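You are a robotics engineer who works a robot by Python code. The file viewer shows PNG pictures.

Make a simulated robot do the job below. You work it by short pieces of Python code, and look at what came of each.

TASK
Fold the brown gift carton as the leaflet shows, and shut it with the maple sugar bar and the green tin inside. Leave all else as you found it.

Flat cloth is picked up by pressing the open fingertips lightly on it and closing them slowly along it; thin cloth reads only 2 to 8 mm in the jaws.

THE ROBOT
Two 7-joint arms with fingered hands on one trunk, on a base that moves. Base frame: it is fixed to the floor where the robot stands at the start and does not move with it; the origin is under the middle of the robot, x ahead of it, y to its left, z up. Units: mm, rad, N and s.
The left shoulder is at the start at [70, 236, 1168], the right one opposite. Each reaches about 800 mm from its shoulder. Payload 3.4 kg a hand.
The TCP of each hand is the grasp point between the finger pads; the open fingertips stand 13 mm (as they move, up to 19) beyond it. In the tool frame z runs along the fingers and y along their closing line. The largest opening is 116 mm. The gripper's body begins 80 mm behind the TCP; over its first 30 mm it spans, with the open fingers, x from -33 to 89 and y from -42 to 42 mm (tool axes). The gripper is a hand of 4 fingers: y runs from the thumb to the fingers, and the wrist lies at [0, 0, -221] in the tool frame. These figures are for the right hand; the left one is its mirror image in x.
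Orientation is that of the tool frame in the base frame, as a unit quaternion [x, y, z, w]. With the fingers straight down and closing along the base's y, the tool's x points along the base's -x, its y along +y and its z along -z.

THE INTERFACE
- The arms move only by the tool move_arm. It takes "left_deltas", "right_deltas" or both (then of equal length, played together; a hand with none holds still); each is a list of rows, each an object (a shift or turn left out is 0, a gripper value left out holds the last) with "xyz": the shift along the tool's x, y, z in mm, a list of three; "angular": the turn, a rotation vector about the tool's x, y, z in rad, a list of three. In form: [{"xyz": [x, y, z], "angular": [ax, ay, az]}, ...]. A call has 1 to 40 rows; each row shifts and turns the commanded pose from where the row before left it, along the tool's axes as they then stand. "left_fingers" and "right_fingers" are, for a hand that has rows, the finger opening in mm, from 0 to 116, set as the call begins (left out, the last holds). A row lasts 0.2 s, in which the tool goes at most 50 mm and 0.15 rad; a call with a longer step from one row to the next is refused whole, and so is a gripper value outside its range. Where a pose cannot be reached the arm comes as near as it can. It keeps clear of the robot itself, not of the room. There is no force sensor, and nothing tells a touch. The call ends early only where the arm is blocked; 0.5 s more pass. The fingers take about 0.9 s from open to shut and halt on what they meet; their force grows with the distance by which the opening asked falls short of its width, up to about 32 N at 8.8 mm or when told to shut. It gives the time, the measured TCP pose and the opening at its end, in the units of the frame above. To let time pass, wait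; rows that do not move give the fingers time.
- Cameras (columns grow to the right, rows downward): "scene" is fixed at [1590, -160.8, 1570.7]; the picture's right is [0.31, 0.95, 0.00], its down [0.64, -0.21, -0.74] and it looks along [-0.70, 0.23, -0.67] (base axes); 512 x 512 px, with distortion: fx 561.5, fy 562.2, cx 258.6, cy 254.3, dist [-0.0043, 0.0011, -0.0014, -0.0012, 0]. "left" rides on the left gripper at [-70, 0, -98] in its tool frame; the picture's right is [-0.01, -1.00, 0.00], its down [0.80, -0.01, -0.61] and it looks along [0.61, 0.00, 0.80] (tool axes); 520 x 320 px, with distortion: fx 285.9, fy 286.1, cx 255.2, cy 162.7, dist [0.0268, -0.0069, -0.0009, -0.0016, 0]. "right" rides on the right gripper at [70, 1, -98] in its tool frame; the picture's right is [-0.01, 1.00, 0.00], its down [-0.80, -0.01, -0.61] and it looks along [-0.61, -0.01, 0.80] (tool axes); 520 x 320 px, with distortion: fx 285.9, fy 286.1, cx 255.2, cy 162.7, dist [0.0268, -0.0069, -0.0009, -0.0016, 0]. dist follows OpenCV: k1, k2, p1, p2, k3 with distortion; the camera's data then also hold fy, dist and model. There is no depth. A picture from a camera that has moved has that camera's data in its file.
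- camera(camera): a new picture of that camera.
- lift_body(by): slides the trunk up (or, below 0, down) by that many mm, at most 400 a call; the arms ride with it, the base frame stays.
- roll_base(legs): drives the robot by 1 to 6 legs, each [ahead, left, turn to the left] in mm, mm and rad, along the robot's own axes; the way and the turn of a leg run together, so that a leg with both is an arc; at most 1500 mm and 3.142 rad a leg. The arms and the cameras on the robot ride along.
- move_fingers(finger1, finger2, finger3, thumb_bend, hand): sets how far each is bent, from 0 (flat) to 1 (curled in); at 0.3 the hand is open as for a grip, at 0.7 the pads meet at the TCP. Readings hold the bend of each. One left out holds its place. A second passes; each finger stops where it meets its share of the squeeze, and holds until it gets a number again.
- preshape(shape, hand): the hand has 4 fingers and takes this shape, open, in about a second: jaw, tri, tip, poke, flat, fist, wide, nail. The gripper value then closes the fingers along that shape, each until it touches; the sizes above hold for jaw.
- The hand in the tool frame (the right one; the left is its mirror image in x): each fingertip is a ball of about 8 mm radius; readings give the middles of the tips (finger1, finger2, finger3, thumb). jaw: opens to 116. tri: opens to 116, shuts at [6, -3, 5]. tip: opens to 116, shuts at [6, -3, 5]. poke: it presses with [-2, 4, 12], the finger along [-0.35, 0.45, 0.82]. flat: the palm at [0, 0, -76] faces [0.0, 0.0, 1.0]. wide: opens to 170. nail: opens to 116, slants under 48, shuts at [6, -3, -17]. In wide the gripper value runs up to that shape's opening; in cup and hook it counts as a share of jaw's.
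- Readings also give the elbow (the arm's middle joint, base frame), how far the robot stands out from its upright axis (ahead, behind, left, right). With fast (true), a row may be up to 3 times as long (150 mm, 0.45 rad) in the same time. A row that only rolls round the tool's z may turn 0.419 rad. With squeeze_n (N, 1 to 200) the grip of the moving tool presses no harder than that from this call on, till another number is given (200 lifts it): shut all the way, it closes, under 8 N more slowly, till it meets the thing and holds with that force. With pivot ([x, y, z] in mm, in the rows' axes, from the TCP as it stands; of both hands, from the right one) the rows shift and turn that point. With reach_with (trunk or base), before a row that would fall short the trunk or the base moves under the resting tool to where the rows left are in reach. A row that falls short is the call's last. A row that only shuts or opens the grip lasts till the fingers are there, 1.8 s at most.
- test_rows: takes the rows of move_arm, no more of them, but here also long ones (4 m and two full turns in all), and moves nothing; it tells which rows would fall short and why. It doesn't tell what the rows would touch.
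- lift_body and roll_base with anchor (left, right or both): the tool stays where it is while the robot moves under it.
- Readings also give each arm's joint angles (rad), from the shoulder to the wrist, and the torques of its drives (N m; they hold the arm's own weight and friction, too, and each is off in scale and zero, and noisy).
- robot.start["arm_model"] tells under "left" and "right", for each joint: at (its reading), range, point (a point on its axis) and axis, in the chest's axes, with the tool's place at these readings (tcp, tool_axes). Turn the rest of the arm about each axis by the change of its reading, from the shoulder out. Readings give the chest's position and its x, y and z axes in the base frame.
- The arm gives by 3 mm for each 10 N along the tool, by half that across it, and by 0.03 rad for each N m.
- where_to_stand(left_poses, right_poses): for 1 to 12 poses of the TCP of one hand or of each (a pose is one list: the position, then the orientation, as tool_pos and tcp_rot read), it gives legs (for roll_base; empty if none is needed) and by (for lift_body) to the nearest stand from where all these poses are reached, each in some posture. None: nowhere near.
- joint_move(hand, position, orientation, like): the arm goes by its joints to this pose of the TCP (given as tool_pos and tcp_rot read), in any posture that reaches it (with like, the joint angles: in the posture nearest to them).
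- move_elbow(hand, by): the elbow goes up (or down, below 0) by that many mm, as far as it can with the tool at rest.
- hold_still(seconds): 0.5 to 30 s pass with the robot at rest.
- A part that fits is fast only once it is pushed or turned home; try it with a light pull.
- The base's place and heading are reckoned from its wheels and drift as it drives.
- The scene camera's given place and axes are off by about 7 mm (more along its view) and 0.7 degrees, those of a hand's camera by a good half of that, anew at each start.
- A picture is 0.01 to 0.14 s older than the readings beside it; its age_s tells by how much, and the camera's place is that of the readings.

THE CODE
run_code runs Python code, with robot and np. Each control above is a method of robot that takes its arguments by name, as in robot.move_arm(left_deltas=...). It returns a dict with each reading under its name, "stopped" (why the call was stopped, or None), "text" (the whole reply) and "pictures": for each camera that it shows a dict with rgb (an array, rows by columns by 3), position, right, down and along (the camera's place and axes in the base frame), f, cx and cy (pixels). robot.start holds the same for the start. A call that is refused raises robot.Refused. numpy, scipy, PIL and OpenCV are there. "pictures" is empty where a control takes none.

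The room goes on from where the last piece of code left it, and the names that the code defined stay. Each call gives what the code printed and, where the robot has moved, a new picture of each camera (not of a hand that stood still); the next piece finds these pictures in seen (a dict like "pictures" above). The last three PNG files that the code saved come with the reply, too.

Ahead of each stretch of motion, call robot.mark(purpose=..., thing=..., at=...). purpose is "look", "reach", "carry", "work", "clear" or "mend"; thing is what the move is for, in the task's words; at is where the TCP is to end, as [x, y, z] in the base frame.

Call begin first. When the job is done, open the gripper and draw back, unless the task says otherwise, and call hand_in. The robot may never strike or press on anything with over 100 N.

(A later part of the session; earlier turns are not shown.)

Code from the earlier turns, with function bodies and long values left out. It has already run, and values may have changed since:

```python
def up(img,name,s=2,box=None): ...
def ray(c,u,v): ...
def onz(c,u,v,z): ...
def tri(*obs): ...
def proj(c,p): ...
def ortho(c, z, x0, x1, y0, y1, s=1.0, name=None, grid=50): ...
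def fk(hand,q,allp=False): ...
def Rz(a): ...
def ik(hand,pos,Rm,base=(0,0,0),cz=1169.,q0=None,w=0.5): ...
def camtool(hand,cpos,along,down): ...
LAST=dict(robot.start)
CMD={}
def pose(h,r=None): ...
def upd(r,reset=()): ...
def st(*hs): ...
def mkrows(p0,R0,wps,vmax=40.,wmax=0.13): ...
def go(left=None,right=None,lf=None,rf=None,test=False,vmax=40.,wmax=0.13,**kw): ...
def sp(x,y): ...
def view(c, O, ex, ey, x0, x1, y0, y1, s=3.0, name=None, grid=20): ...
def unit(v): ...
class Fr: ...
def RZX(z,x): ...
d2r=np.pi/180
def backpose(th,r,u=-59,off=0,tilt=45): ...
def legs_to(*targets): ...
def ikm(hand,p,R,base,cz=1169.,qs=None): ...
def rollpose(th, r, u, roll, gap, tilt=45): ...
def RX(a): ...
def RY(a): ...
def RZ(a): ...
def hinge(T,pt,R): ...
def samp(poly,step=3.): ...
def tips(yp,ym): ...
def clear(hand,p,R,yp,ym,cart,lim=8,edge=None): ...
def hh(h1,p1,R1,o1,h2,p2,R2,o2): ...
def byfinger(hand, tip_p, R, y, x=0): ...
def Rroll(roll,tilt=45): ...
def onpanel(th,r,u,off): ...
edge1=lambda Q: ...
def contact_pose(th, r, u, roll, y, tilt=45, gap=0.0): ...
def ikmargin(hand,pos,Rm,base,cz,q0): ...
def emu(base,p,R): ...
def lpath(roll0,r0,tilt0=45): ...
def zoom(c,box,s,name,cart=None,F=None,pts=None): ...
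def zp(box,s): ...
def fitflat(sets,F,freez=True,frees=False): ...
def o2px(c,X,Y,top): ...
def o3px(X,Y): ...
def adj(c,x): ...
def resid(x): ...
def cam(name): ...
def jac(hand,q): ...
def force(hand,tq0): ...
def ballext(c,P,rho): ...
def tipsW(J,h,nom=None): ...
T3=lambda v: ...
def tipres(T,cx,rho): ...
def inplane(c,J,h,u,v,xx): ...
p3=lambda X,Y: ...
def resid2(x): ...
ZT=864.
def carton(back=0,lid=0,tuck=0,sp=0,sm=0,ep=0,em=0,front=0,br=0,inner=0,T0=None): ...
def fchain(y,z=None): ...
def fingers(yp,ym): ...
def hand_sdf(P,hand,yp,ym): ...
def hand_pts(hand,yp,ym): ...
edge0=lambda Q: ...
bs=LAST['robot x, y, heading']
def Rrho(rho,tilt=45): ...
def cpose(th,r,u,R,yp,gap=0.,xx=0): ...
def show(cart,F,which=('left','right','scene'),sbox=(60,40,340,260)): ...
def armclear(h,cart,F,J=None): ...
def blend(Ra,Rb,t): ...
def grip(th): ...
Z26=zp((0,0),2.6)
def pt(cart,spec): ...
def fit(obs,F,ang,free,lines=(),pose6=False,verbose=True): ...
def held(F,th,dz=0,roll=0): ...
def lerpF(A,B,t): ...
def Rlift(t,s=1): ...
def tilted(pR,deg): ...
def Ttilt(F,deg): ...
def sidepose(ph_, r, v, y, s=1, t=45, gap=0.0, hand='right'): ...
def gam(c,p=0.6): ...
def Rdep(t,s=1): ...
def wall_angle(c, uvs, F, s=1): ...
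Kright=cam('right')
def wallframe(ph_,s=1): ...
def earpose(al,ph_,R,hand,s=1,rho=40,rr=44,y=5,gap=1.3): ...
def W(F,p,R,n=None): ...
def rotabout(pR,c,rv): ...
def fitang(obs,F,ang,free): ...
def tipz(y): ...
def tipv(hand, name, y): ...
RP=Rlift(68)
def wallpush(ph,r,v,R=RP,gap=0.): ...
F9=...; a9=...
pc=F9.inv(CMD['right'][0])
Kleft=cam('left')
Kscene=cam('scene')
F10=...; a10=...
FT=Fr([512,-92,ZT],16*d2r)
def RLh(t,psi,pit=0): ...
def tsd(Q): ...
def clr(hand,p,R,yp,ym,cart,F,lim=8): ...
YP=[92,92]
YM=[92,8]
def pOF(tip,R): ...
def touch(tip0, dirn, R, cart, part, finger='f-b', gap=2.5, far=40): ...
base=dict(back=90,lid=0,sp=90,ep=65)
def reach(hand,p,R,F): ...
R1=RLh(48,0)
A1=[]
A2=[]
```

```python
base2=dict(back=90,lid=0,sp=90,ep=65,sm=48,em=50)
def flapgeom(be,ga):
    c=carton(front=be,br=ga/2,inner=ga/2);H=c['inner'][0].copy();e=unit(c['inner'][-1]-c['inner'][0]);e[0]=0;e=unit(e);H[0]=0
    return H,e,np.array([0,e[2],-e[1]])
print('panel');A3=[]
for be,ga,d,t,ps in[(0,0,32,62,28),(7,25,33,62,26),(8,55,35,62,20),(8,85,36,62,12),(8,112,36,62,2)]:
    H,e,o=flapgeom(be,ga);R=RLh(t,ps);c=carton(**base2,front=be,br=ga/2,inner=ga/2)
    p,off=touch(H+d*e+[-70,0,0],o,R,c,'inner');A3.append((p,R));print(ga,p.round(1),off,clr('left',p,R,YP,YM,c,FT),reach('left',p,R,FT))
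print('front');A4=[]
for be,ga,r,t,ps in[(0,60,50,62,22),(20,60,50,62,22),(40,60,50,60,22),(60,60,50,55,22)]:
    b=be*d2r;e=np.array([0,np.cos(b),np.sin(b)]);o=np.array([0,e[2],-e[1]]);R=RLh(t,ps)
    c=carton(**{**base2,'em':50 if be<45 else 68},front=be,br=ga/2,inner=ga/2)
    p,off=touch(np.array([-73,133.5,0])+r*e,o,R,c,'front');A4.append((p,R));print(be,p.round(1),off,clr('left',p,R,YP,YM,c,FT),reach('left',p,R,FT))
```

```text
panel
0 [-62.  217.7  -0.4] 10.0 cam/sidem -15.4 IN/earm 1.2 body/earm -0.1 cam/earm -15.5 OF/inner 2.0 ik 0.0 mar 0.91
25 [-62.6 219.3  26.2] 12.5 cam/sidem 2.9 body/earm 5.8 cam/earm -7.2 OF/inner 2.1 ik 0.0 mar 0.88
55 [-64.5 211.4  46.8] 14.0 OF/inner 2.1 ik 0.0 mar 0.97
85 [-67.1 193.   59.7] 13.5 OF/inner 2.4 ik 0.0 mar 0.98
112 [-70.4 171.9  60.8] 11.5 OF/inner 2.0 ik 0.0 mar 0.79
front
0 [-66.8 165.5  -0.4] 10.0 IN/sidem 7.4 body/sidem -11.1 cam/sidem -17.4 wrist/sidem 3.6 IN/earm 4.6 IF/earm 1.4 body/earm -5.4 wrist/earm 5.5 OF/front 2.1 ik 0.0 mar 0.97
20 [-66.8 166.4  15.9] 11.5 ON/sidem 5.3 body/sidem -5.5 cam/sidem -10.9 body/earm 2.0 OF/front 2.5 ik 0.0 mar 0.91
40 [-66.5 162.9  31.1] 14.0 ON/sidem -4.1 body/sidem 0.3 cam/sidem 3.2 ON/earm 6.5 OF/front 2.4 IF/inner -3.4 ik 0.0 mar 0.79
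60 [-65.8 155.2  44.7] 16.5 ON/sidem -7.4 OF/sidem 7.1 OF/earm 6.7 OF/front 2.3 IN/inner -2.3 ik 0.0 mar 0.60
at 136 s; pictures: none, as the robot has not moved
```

```python
def minclr(p,R,yp,ym,cart,F,skip=(),hand='left',Ps=None):
    m=99
    for nm,poly in cart.items():
        if 'slot' in nm or 'tab' in nm or nm=='tuck': continue
        P=Ps[nm] if Ps else samp(poly)
        for k,v in hand_sdf((P-p)@R,hand,yp,ym).items():
            if (k,nm) in skip: continue
            m=min(m,v.min()-1.25)
    N,A,r=hand_pts(hand,yp,ym);Q=(A@R.T+p)@F.R.T+F.O;d=tsd(Q)-r
    d=np.array([x for x,k in zip(d,N) if (k,'table') not in skip])
    return min(m,d.min())
def search(tip,o,part,c,ts,pss,pits,skip=(),top=4):
    Ps={k:samp(v,5) for k,v in c.items()};out=[]
    for t in ts:
        for ps in pss:
            for pit in pits:
                R=RLh(t,ps,pit)
                for off in np.arange(26,5,-1.):
                    p=pOF(tip+off*o,R)
                    if hand_sdf((Ps[part]-p)@R,'left',YP,YM)['f-b'].min()<2.8: break
                w=FT.p(p-221*R[:,2]);dist=np.linalg.norm(w-SH)
                out.append((minclr(p,R,YP,YM,c,FT,skip=(('f-b',part),('f-b','bridge'))+tuple(skip),Ps=Ps),t,ps,pit,off,dist))
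    out.sort(key=lambda x:-min(x[0],14)+0.05*x[4]+0.03*abs(x[3])+max(0,x[5]-545)*0.3)
    print('   '.join('[%.0f t%d ps%d pit%d off%d d%d]'%o_ for o_ in out[:top]))
print(bs)
SH=np.array([625.6,-491,1168])+Rz(1.826)@np.array([70,236,0]);print(SH)
for be,ga,d in[(0,0,32),(7,25,33),(8,55,35),(8,85,36),(8,112,36)]:
    H,e,o=flapgeom(be,ga);c=carton(**base2,front=be,br=ga/2,inner=ga/2);print('panel',ga,end=' ')
    search(H+d*e+[-70,0,0],o,'inner',c,(40,50,60),(-10,0,10,20),(-15,0,15,30))
for be,ga,r in[(0,60,52),(20,60,52),(40,60,52),(60,60,52)]:
    b=be*d2r;e=np.array([0,np.cos(b),np.sin(b)]);o=np.array([0,e[2],-e[1]]);print('front',be,end=' ')
    c=carton(**{**base2,'em':50 if be<45 else 68},front=be,br=ga/2,inner=ga/2)
    search(np.array([-73,133.5,0])+r*e,o,'front',c,(40,50,60,70),(-10,0,10,20),(-15,0,15,30))
```

```text
[625.6, -490.9, 1.826]
[ 379.573 -482.844 1168.   ]
panel 0 [11 t40 ps-10 pit0 off14 d596]   [14 t50 ps-10 pit0 off12 d607]   [8 t50 ps10 pit-15 off12 d589]   [10 t40 ps10 pit-15 off14 d594]
panel 25 [14 t40 ps10 pit0 off15 d546]   [13 t40 ps-10 pit15 off13 d550]   [11 t50 ps10 pit0 off13 d545]   [12 t60 ps20 pit-15 off12 d548]
panel 55 [19 t60 ps10 pit0 off12 d535]   [28 t50 ps10 pit0 off13 d532]   [26 t40 ps10 pit0 off14 d534]   [15 t50 ps20 pit0 off16 d508]
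panel 85 [30 t40 ps0 pit0 off11 d535]   [30 t50 ps0 pit0 off11 d539]   [17 t40 ps10 pit0 off13 d514]   [17 t50 ps10 pit0 off13 d512]
panel 112 [12 t60 ps0 pit0 off11 d528]   [12 t60 ps0 pit15 off11 d501]   [12 t50 ps0 pit15 off11 d485]   [12 t40 ps-10 pit0 off10 d540]
front 0 [1 t60 ps10 pit-15 off10 d540]   [1 t70 ps10 pit-15 off10 d543]   [0 t50 ps10 pit-15 off12 d541]   [-2 t40 ps0 pit0 off15 d525]
front 20 [12 t60 ps0 pit0 off10 d536]   [10 t50 ps0 pit0 off12 d527]   [12 t70 ps0 pit0 off10 d550]   [10 t50 ps-10 pit15 off11 d521]
front 40 [11 t60 ps-10 pit30 off10 d512]   [11 t70 ps-10 pit30 off10 d544]   [9 t70 ps10 pit-15 off10 d524]   [9 t70 ps0 pit15 off10 d521]
front 60 [12 t70 ps0 pit-15 off10 d542]   [11 t50 ps0 pit-15 off11 d541]   [11 t60 ps0 pit-15 off11 d541]   [10 t40 ps0 pit-15 off12 d544]
at 136 s; pictures: none, as the robot has not moved
```

```python
FT=Fr([514,-121,ZT],16*d2r)
pR0=F10.inv(CMD['right'][0]);RR0=F10.R.T@CMD['right'][1];print(pR0,F10.inv(pose('right')[0]))
pRh=pR0+[-6.5,0,-1.5]
pL0=F10.inv(CMD['left'][0]);RL0=F10.R.T@CMD['left'][1]
Lout=(pL0-95*RL0[:,2]+[0,6,0],RL0)
cnow=carton(back=90,lid=0,sp=90,ep=65)
for s in (0,20,40,60,95): print(s,clr('left',pL0-s*RL0[:,2]+[0,min(s/5,6),0],RL0,YP,YM,cnow,F10))
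Lpre=(A1[0][0]+[-42,0,-4],R1)
La=F10(*Lout);Lm=FT(np.array([-185,80,55.]),blend(FT.R.T@La[1],R1,0.7));Lb_=FT(*Lpre)
n=0
for (a,Ra),(b,Rb),k in[(La,Lm,8),(Lm,Lb_,4)]:
    for t in np.linspace(0,1,k+1)[1:]:
        n+=1;F=lerpF(F10,FT,min(1,n/6));q=a+t*(b-a);R=blend(Ra,Rb,t)
        print(n,F.inv(q).round(0),clr('left',F.inv(q),F.R.T@R,YP,YM,cnow,F,14))
go(left=[La,Lm,Lb_]+[FT(*x) for x in A1],right=[F10(pRh,RR0),FT(pRh,RR0)],test=True)
```

```text
[98.549 29.134 43.924] [98.442 28.628 43.2  ]
0 IF/lid 2.7 body/lid 2.4
20 
40 
60 
95 
1 [-130.   36.  100.] 
2 [-137.   44.   94.] 
3 [-145.   52.   87.] 
4 [-152.   60.   81.] 
5 [-158.   69.   74.] 
6 [-165.   78.   68.] 
7 [-175.   79.   61.] 
8 [-185.   80.   55.] 
9 [-183.   80.   40.] 
10 [-181.   81.   24.] 
11 [-179.   81.    9.] 
12 [-176.   81.   -7.] 
22 rows: every row is in reach
left fingertips at the last pose, as now bent (base frame): [[420.0, -85.0, 922.0], [413.0, -48.0, 926.0], [397.0, -52.0, 919.0], [408.0, -88.0, 914.0]]
right fingertips at the last pose, as now bent (base frame): [[585.0, -89.0, 905.0], [574.0, -52.0, 905.0], [588.0, -49.0, 910.0], [598.0, -84.0, 905.0]]
at 136 s; pictures: scene
```

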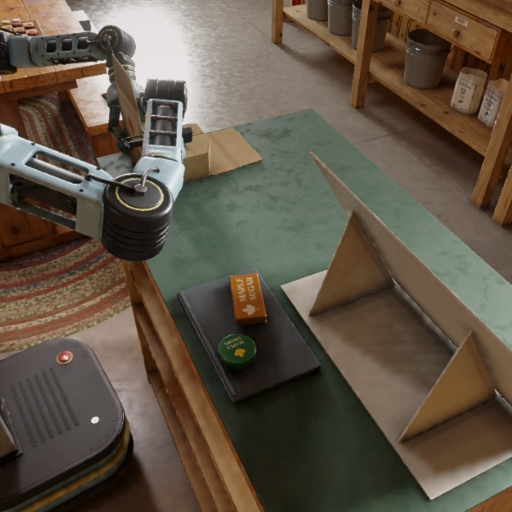

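```python
tqR=np.array(LAST['right_joint torques'])
robot.mark(purpose='work',thing='carton right side wall',at=[float(x) for x in F10.p(pRh)])
go(right=[W(F10,pRh,RR0,2)]);print(force('right',tqR),LAST['right_fingertips'])
robot.mark(purpose='clear',thing='carton back wall',at=[float(x) for x in La[0]])
upd(robot.move_fingers(finger1=0,finger2=0,thumb_bend=0,finger3=0.69,hand='left'));print(LAST['left_fingertips'],LAST['left_bend'])
Kright=cam('right');_=zoom(gam(Kright,0.7),(200,0,380,130),7,'z1.png')
```

```text
[4.018 0.75  0.272] [[18.4, 13.5, 6.3], [-18.6, 15.1, 7.2], [-19.0, 3.5, -3.2], [17.6, 1.1, 0.6]]
[[-19.0, 77.3, -2.7], [19.4, 82.0, -4.0], [18.3, -8.3, 4.7], [-17.8, -91.6, -10.1]] [0.17, 0.13, 0.69, 0.0]
at 139 s; pictures: scene, right, left, z1.png
```

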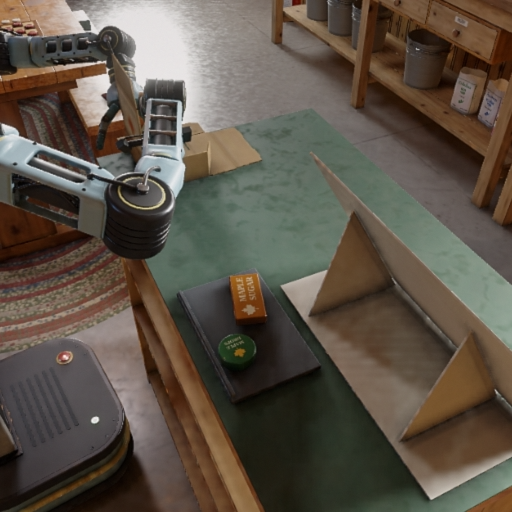

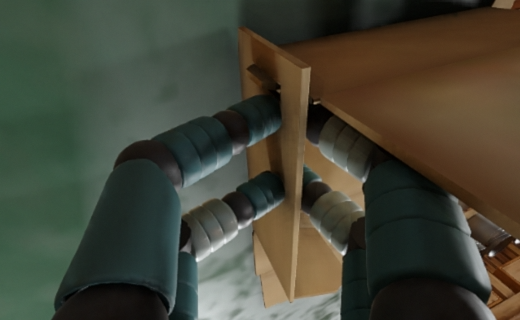

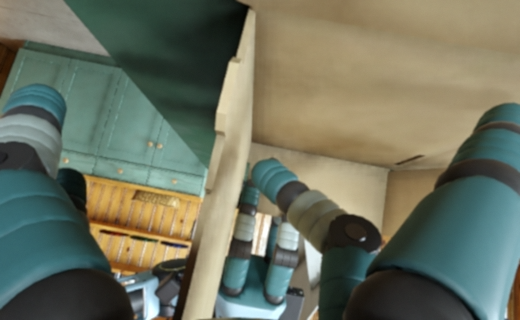

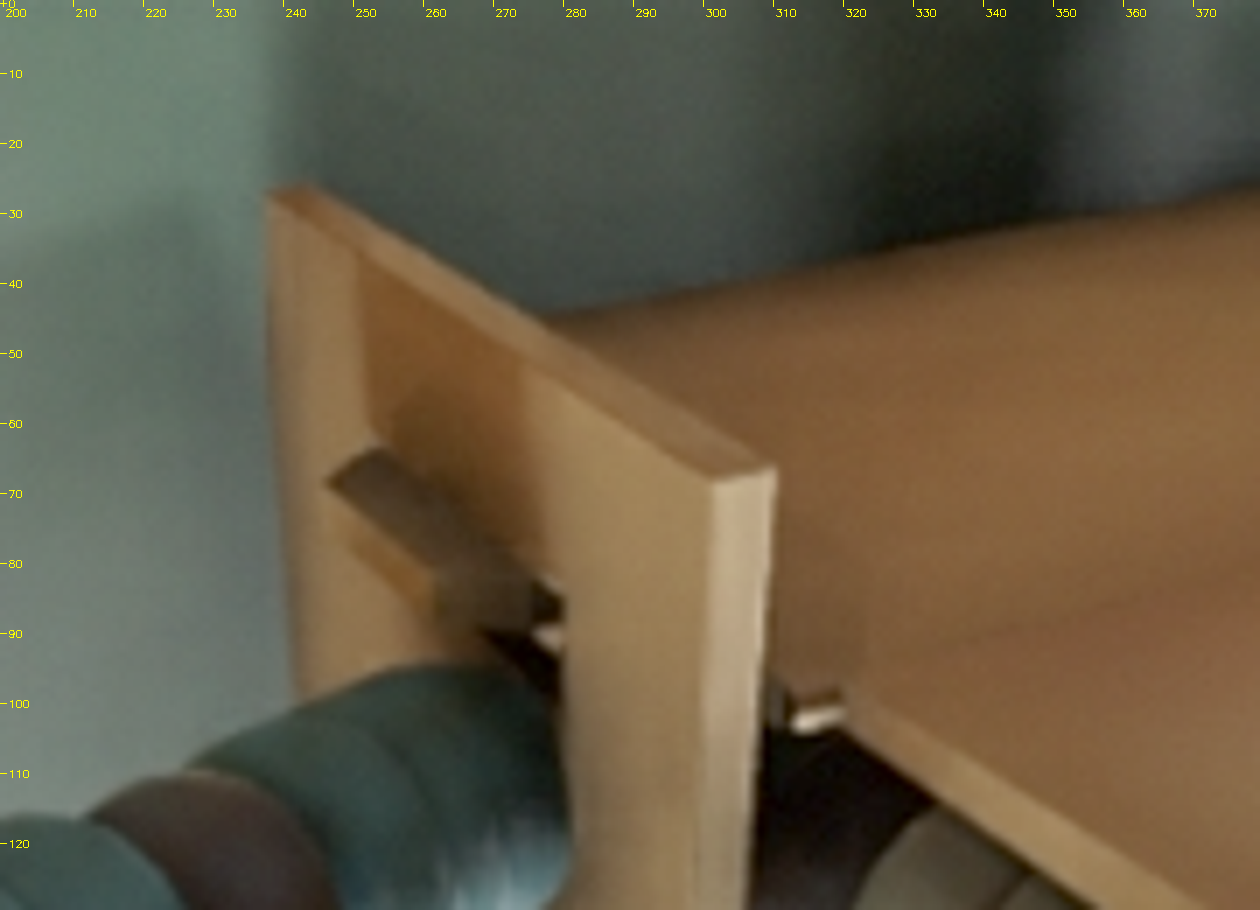

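```python
pRh=pRh+[0,0,-1.5]
go(left=[(*F10(pL0-25*RL0[:,2]+[0,4,0],RL0),1),(*La,2)],right=[W(F10,pRh,RR0,1)])
print(force('right',tqR),LAST['right_fingertips'])
robot.mark(purpose='carry',thing='carton, to the table end; left hand to its left wall',at=[float(x) for x in FT.p(pRh)])
go(left=[Lm,Lb_],right=[W(FT,pRh,RR0,7)]);st();print(force('right',tqR),LAST['right_fingertips'],LAST['left_fingertips'])
show(carton(back=90,lid=0,sp=89,ep=65),FT)
```

```text
[-0.137 -0.011  3.368] [[18.6, 13.7, 5.7], [-18.6, 15.1, 7.2], [-19.0, 3.5, -3.2], [17.6, 1.1, 0.6]]
left pos [323.8 -93.4 858.3] err [ 1.775 -1.616  1.219] rot err [-0.001 -0.002 -0.002] w 168.2 
   q [0.618, 1.049, -0.846, 1.641, -1.189, 1.141, 1.81] tq [9.36, 4.57, 5.74, 3.4, 0.54, -0.21, 0.18]
right pos [594.2 -65.9 904.8] err [-0.253  1.723 -0.124] rot err [-0.001  0.005 -0.001] w 0.2 
   q [1.114, 0.833, -1.246, 2.002, -1.686, 1.325, 2.674] tq [10.91, 1.52, 5.03, 1.58, 0.04, -0.12, -0.12]
base [625.6, -491.0, 1.826] chest [624.1, -490.9, 1167.9] t 143.6
[-1.956  0.224  0.415] [[19.0, 14.8, 6.4], [-18.8, 14.2, 4.9], [-19.5, 1.5, -2.0], [17.6, 2.3, 0.2]] [[-19.0, 92.6, -11.7], [19.0, 92.0, -10.9], [18.3, -8.3, 4.7], [-18.2, -92.1, -11.0]]
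at 144 s; pictures: scene, right, left, zleft.png, zright.png, zscene.png
```

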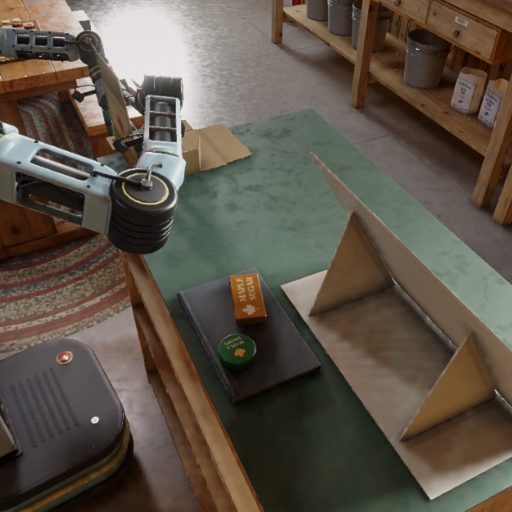

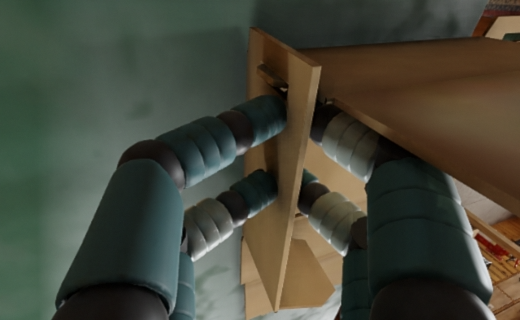

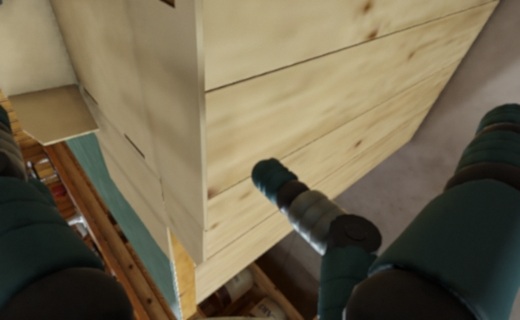

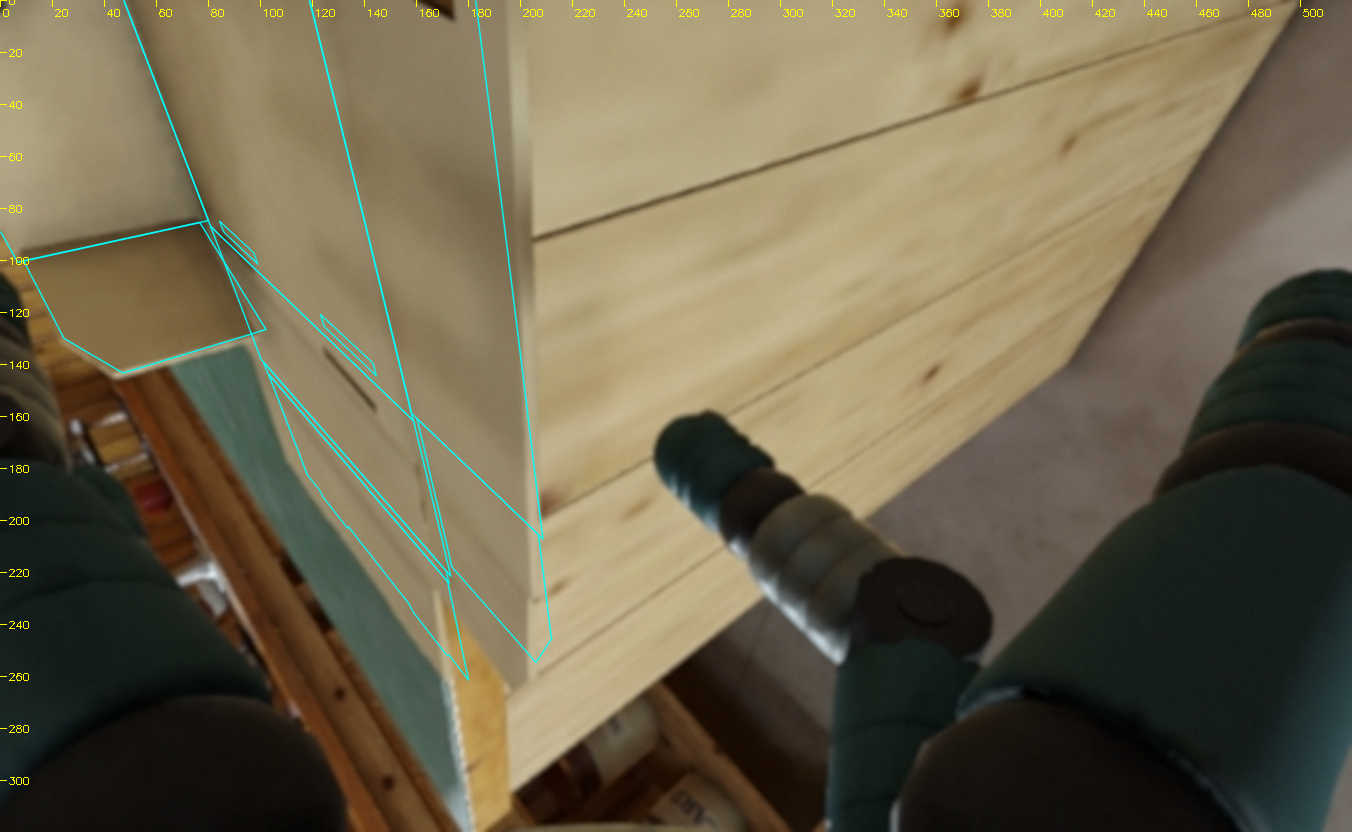

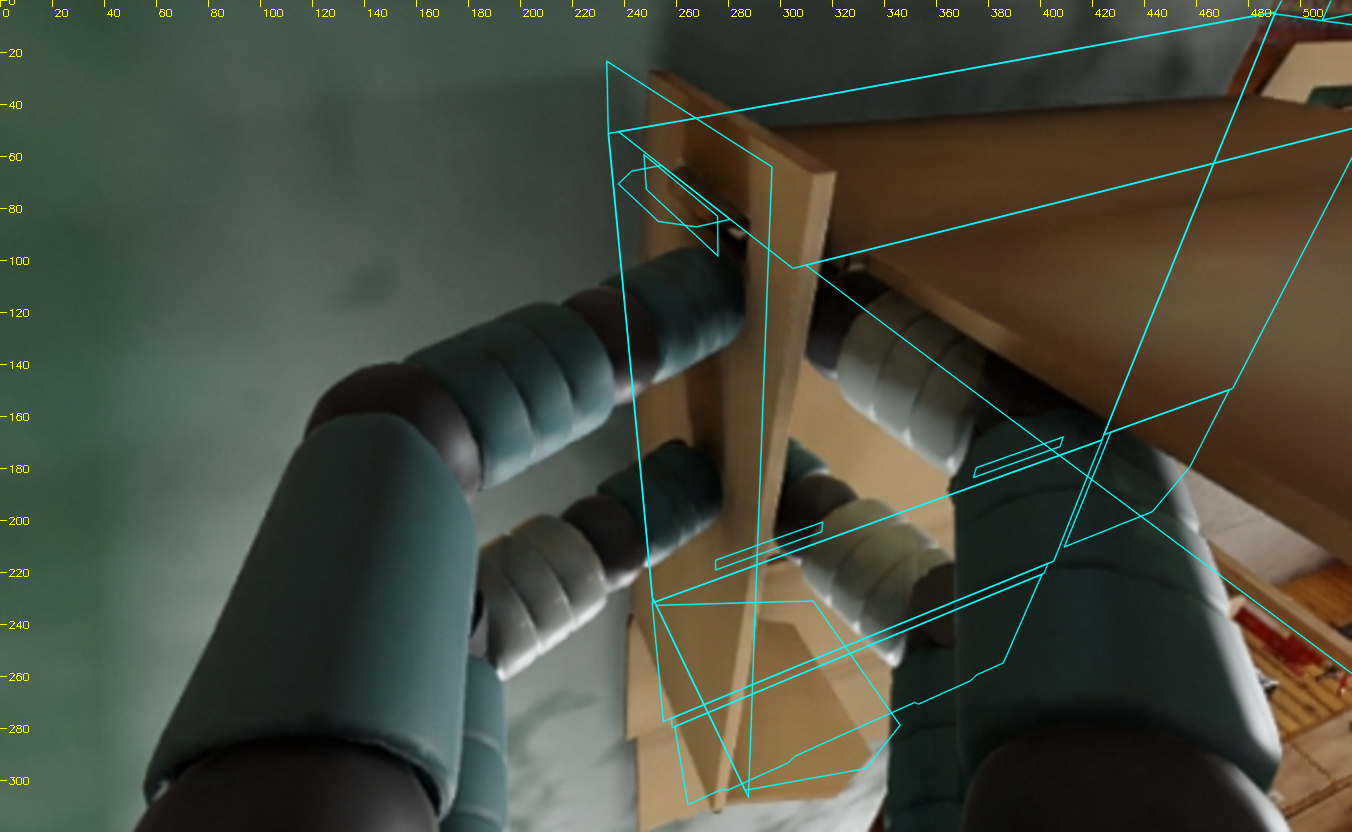

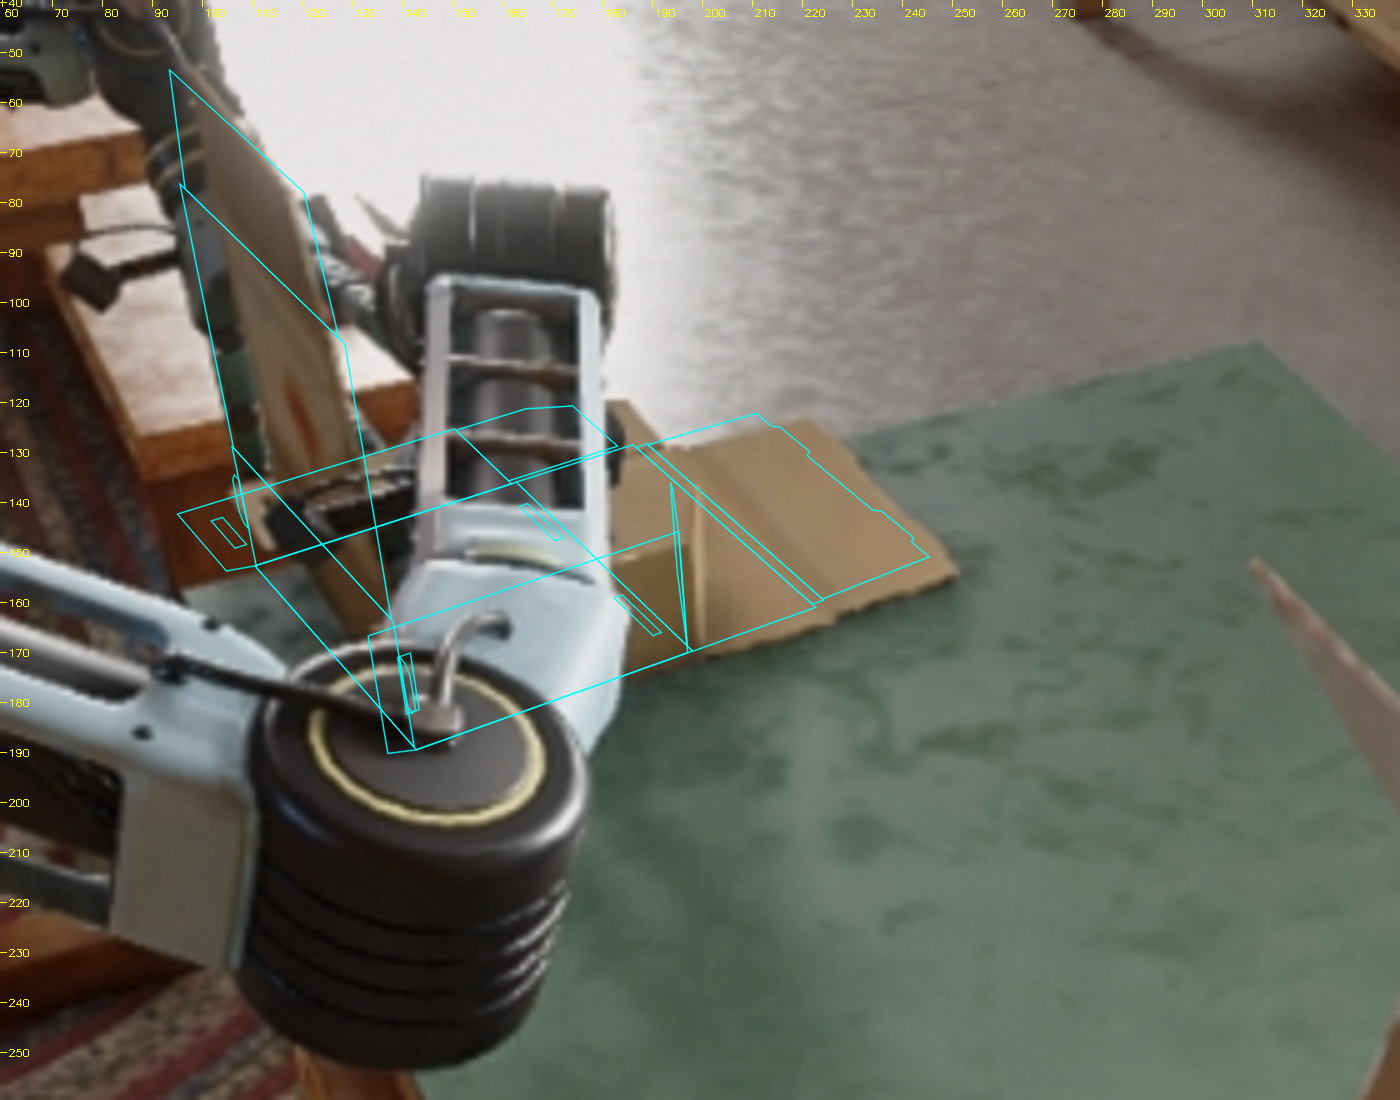

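```python
zs=zp((60,40),5)
obs=[(Kright,('sidep',2),Z26(835,172)),(Kright,('sidep',1),Z26(665,71)),(Kright,('sidep',3),Z26(722,805)),(Kright,('front',2),Z26(627,737)),
(Kscene,('inner',2),zs(959,570)),(Kscene,('inner',11),zs(808,419)),(Kleft,('fslot-1',0,3),Z26(324,348)),(Kleft,('fslot-1',1,2),Z26(376,411)),(Kleft,('sidem',3),Z26(528,600)),(Kleft,('earm',0),Z26(416,461))]
F11,a11=fit(obs,FT,dict(back=90,lid=0,sp=89,ep=65),['sp','sm'])
G,a,T=fit(obs,FT,dict(back=90,lid=0,sp=89,ep=65),['sp'],pose6=True)
zoom(Kleft,(0,0,520,320),2.6,'z1.png',carton(**a11),F11);zoom(Kright,(0,0,520,320),2.6,'z2.png',carton(**a11),F11)
print(F11.inv(pose('right')[0]),[F11.inv(t).round(1) for t in tipsW(LAST,'right')],F11.inv(tipsW(LAST,'left')[2]))
for v in (0,131,190,235,260): 
    q=F11.p(np.array([-86.,v,0]));print(v,((437-0.12*(q[1]+180))-q[0]).round(1),end='; ')
```

```text
O [ 503.408 -112.156  864.   ] deg 9.91 {'back': 90.0, 'lid': 0.0, 'sp': 88.0, 'ep': 65.0, 'sm': 1.8}  res [ 0.5 -0.1 -2.2 -1.1 -0.2  2.6  0.6  0.1 -0.8  0.9  0.2  0.2  0.7  0.9  0.9 -0.7  0.2  0.3  0.9  0.8]
O [ 503.304 -112.163  864.   ] deg 9.95 {'back': 90.0, 'lid': 0.0, 'sp': 88.8, 'ep': 65.0} [-0.118  0.607  0.412] res [ 0.4  0.1 -2.4 -1.1 -0.2  1.3  0.6 -0.8 -0.9  1.2  0.1 -0.1  0.3  1.1 -0.1 -0.1  0.7  0.2 -0.2  1.5]
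[97.399 29.936 40.8  ] [array([82.7,  9.8, 40.5]), array([81.1, 47.6, 41.7]), array([95.4, 49.3, 43.2]), array([96.5, 12.2, 41.5])] [-177.64    67.369  -15.038]
0 11.9; 131 19.0; 190 22.2; 235 24.6; 260 26.0;
at 144 s; pictures: z1.png, z2.png
```

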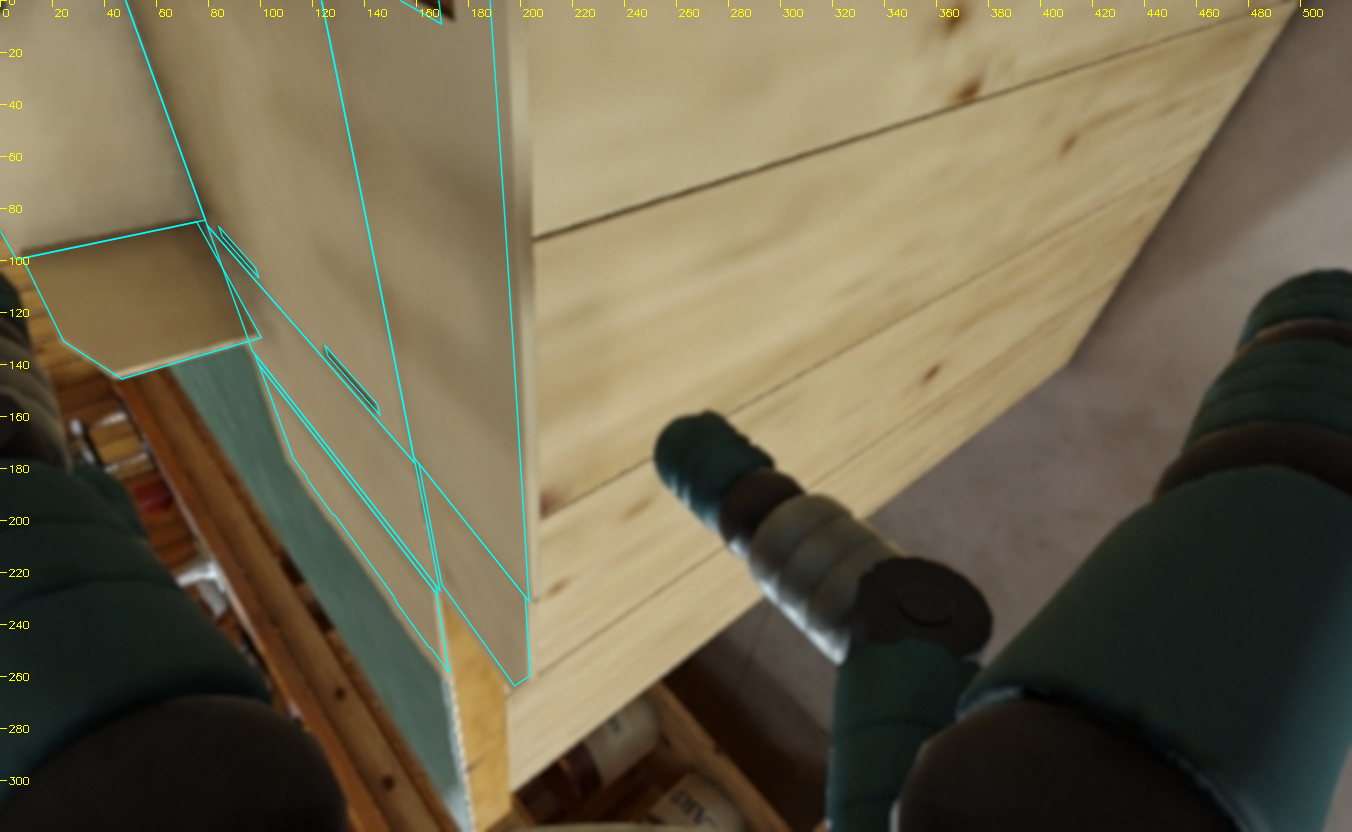

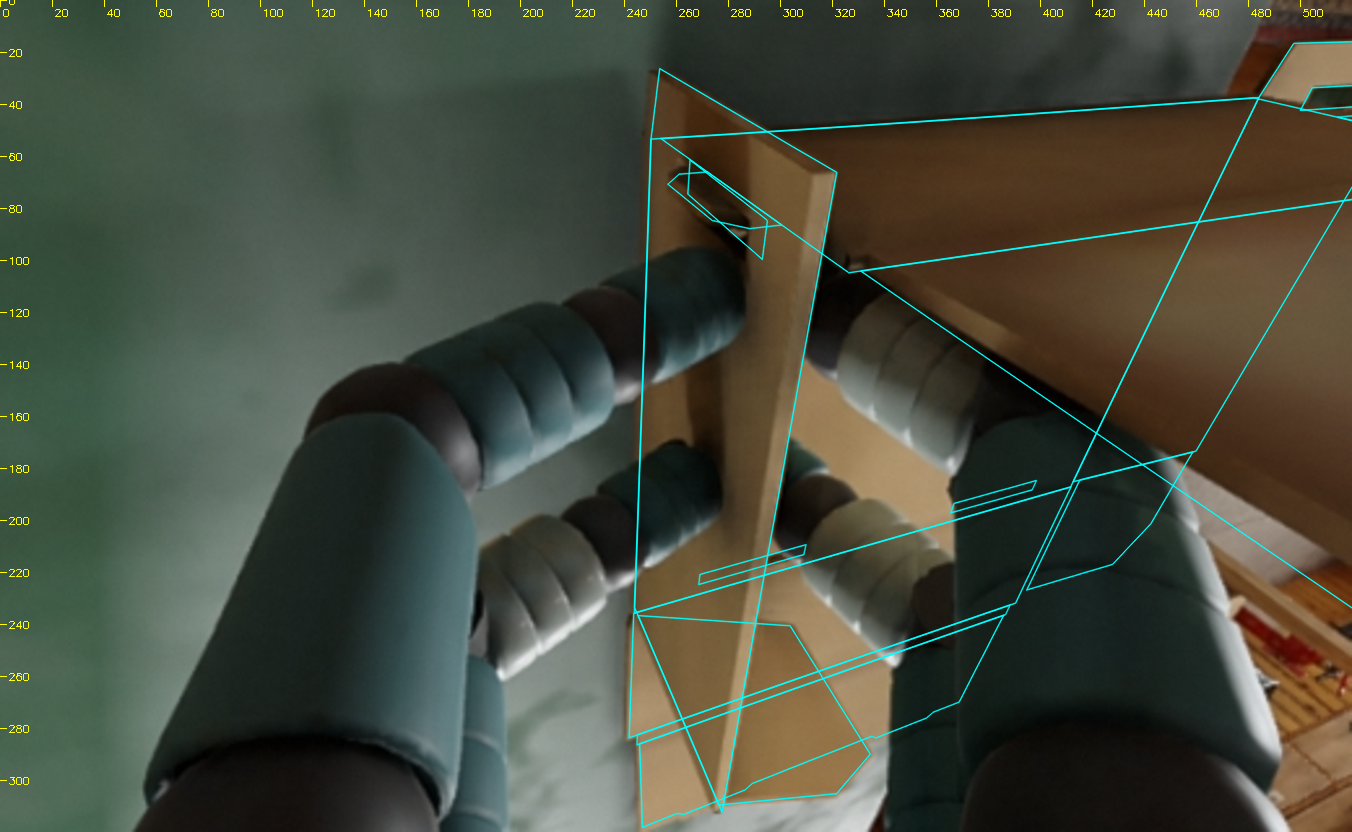

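```python
F12=Fr(F11.p(np.array([-10.,0,0])),F11.a)
pr,Rr=CMD['right'];p1=pr-10*F11.R[:,0]
p2=rotabout((p1+[0,0,-5],Rr),p1-10*F11.R[:,0],F11.R[:,0]*-1.5*d2r)
tqR=np.array(LAST['right_joint torques'])
robot.mark(purpose='reach',thing='carton left side wall',at=[float(x) for x in F12.p(A1[0][0])])
go(right=[(p1,Rr,2),(*p2,2)],left=[W(F12,A1[0][0]+[-22,-3,-5],R1,2),W(F12,A1[0][0]+[0,0,-3],R1,2)]);st();print(force('right',tqR),LAST['right_fingertips'])
show(carton(back=90,lid=0,sp=89,ep=65),F12,('left','right'))
```

```text
left pos [348.7 -59.4 857.9] err [ 1.563 -2.164 -0.181] rot err [-0.001  0.001 -0.004] w 168.2 
   q [0.759, 0.853, -0.901, 1.457, -1.251, 1.269, 1.773] tq [10.46, 3.1, 5.71, 3.7, 0.66, -0.23, 0.14]
right pos [586.3 -67.9 901.4] err [1.675 1.573 1.474] rot err [ 0.002  0.003 -0.003] w 0.2 
   q [1.114, 0.792, -1.251, 1.965, -1.676, 1.333, 2.677] tq [9.07, 0.71, 2.78, 1.05, 0.08, 0.29, -0.07]
base [625.6, -491.0, 1.826] chest [624.6, -491.2, 1168.0] t 144.9
[0.844 1.151 5.51 ] [[19.0, 16.1, 6.2], [-19.2, 14.3, 5.3], [-18.9, 3.1, -3.9], [18.3, 3.9, -1.4]]
at 145 s; pictures: scene, right, left, zleft.png, zright.png
```

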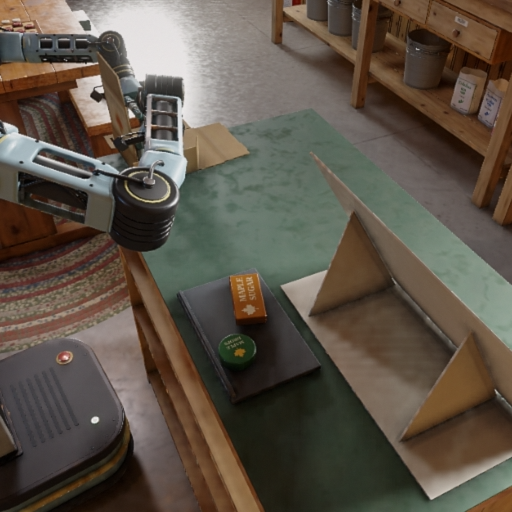

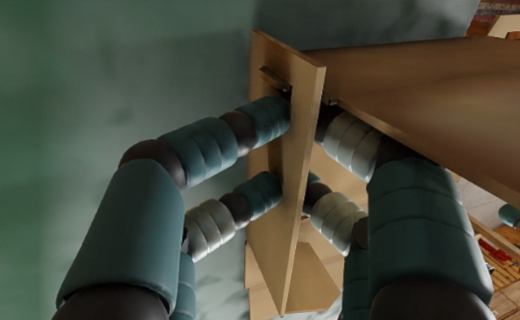

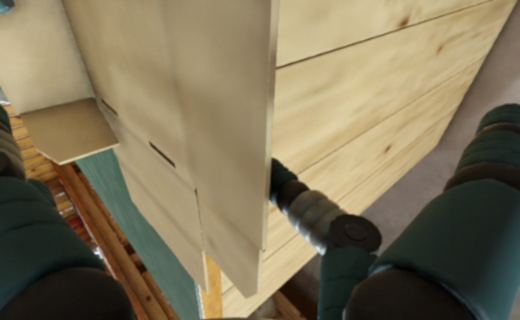

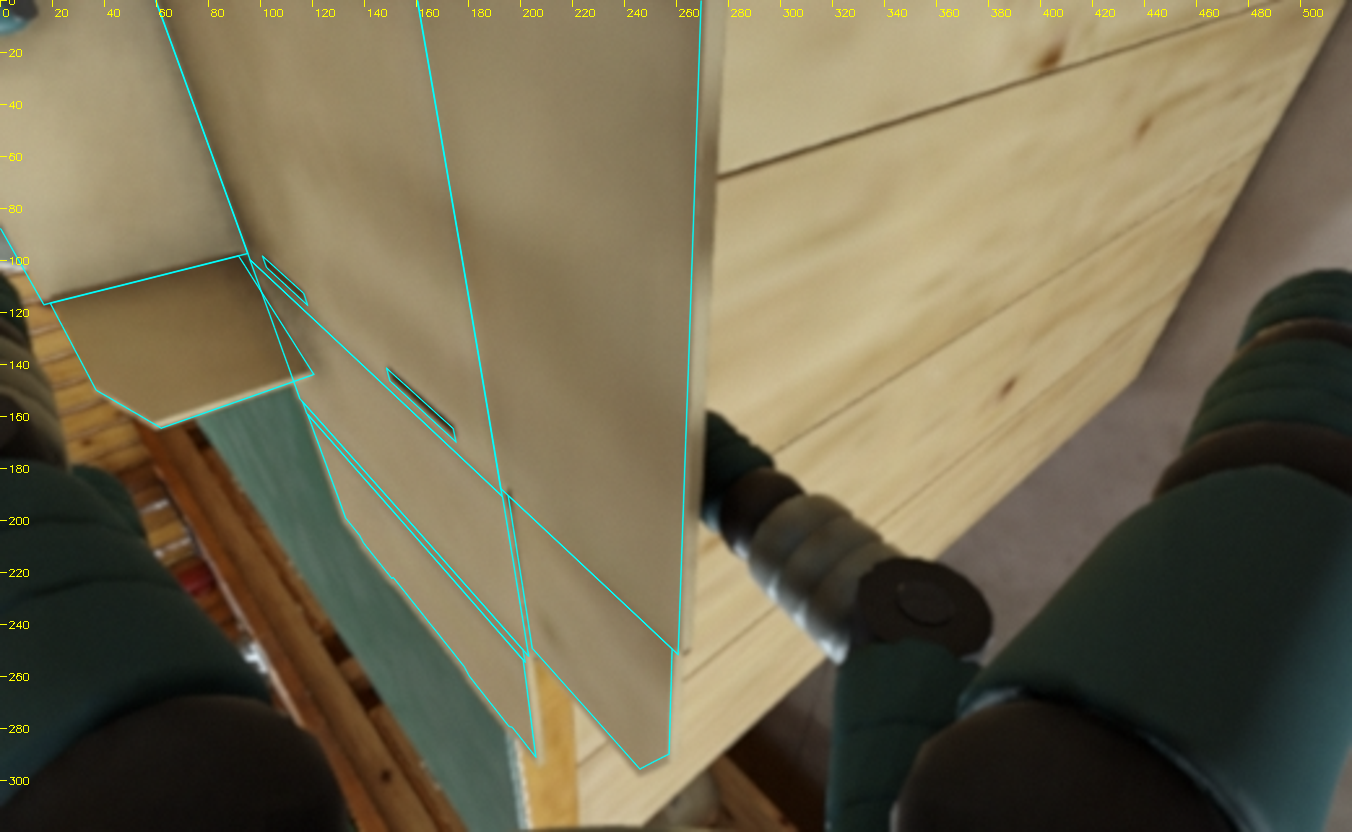

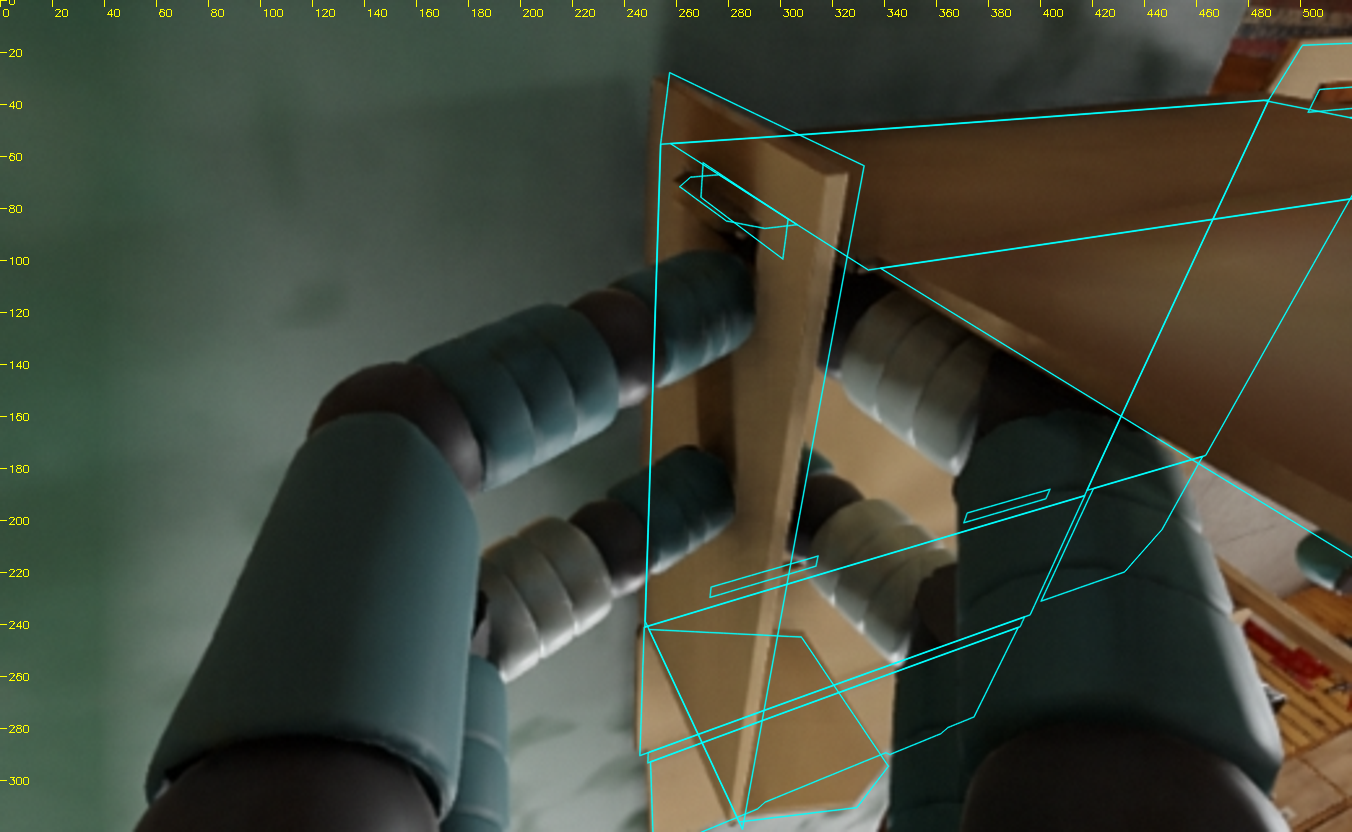

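```python
robot.mark(purpose='work',thing='carton left side wall',at=[float(x) for x in F12.p(A1[-1][0])])
pr,Rr=CMD['right'];tqL=np.array(LAST['left_joint torques'])
go(right=[(pr+[0,0,-4],Rr,1)],left=[W(F12,A1[0][0],R1,1)]+[W(F12,p,R,2 if i<2 else 1) for i,(p,R) in enumerate(A1[1:])]);st();print(force('right',tqR),force('left',tqL),LAST['right_fingertips'],LAST['left_fingertips'])
show(carton(back=90,lid=0,sp=89,ep=65,sm=88),F12,('left','right'));_=zoom(gam(Kright,0.8),(440,0,520,90),10,'z1.png')
```

```text
left pos [388.4 -52.4 916.3] err [ 3.332 -1.792  0.094] rot err [-0.001  0.001 -0.004] w 168.2 
   q [0.848, 0.845, -0.902, 1.6, -1.274, 1.276, 1.983] tq [10.54, 2.29, 6.1, 3.39, 0.71, -0.36, 0.09]
right pos [586.2 -68.8 899. ] err [1.575 0.673 3.074] rot err [-0.     0.009  0.003] w 0.2 
   q [1.108, 0.794, -1.253, 1.963, -1.677, 1.326, 2.669] tq [8.93, 1.41, 2.46, 0.32, -0.29, 0.51, 0.03]
base [625.6, -491.0, 1.826] chest [624.3, -491.4, 1167.9] t 146.9
[-0.025 -0.167  6.863] [-0.832 -0.877  0.048] [[19.2, 17.1, 6.9], [-18.7, 13.2, 5.9], [-18.4, -2.2, 0.2], [18.4, 4.4, -0.3]] [[-19.0, 92.6, -11.7], [19.0, 92.0, -10.9], [19.3, -13.5, 5.7], [-18.2, -92.1, -11.0]]
at 147 s; pictures: scene, right, left, zleft.png, zright.png, z1.png
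```

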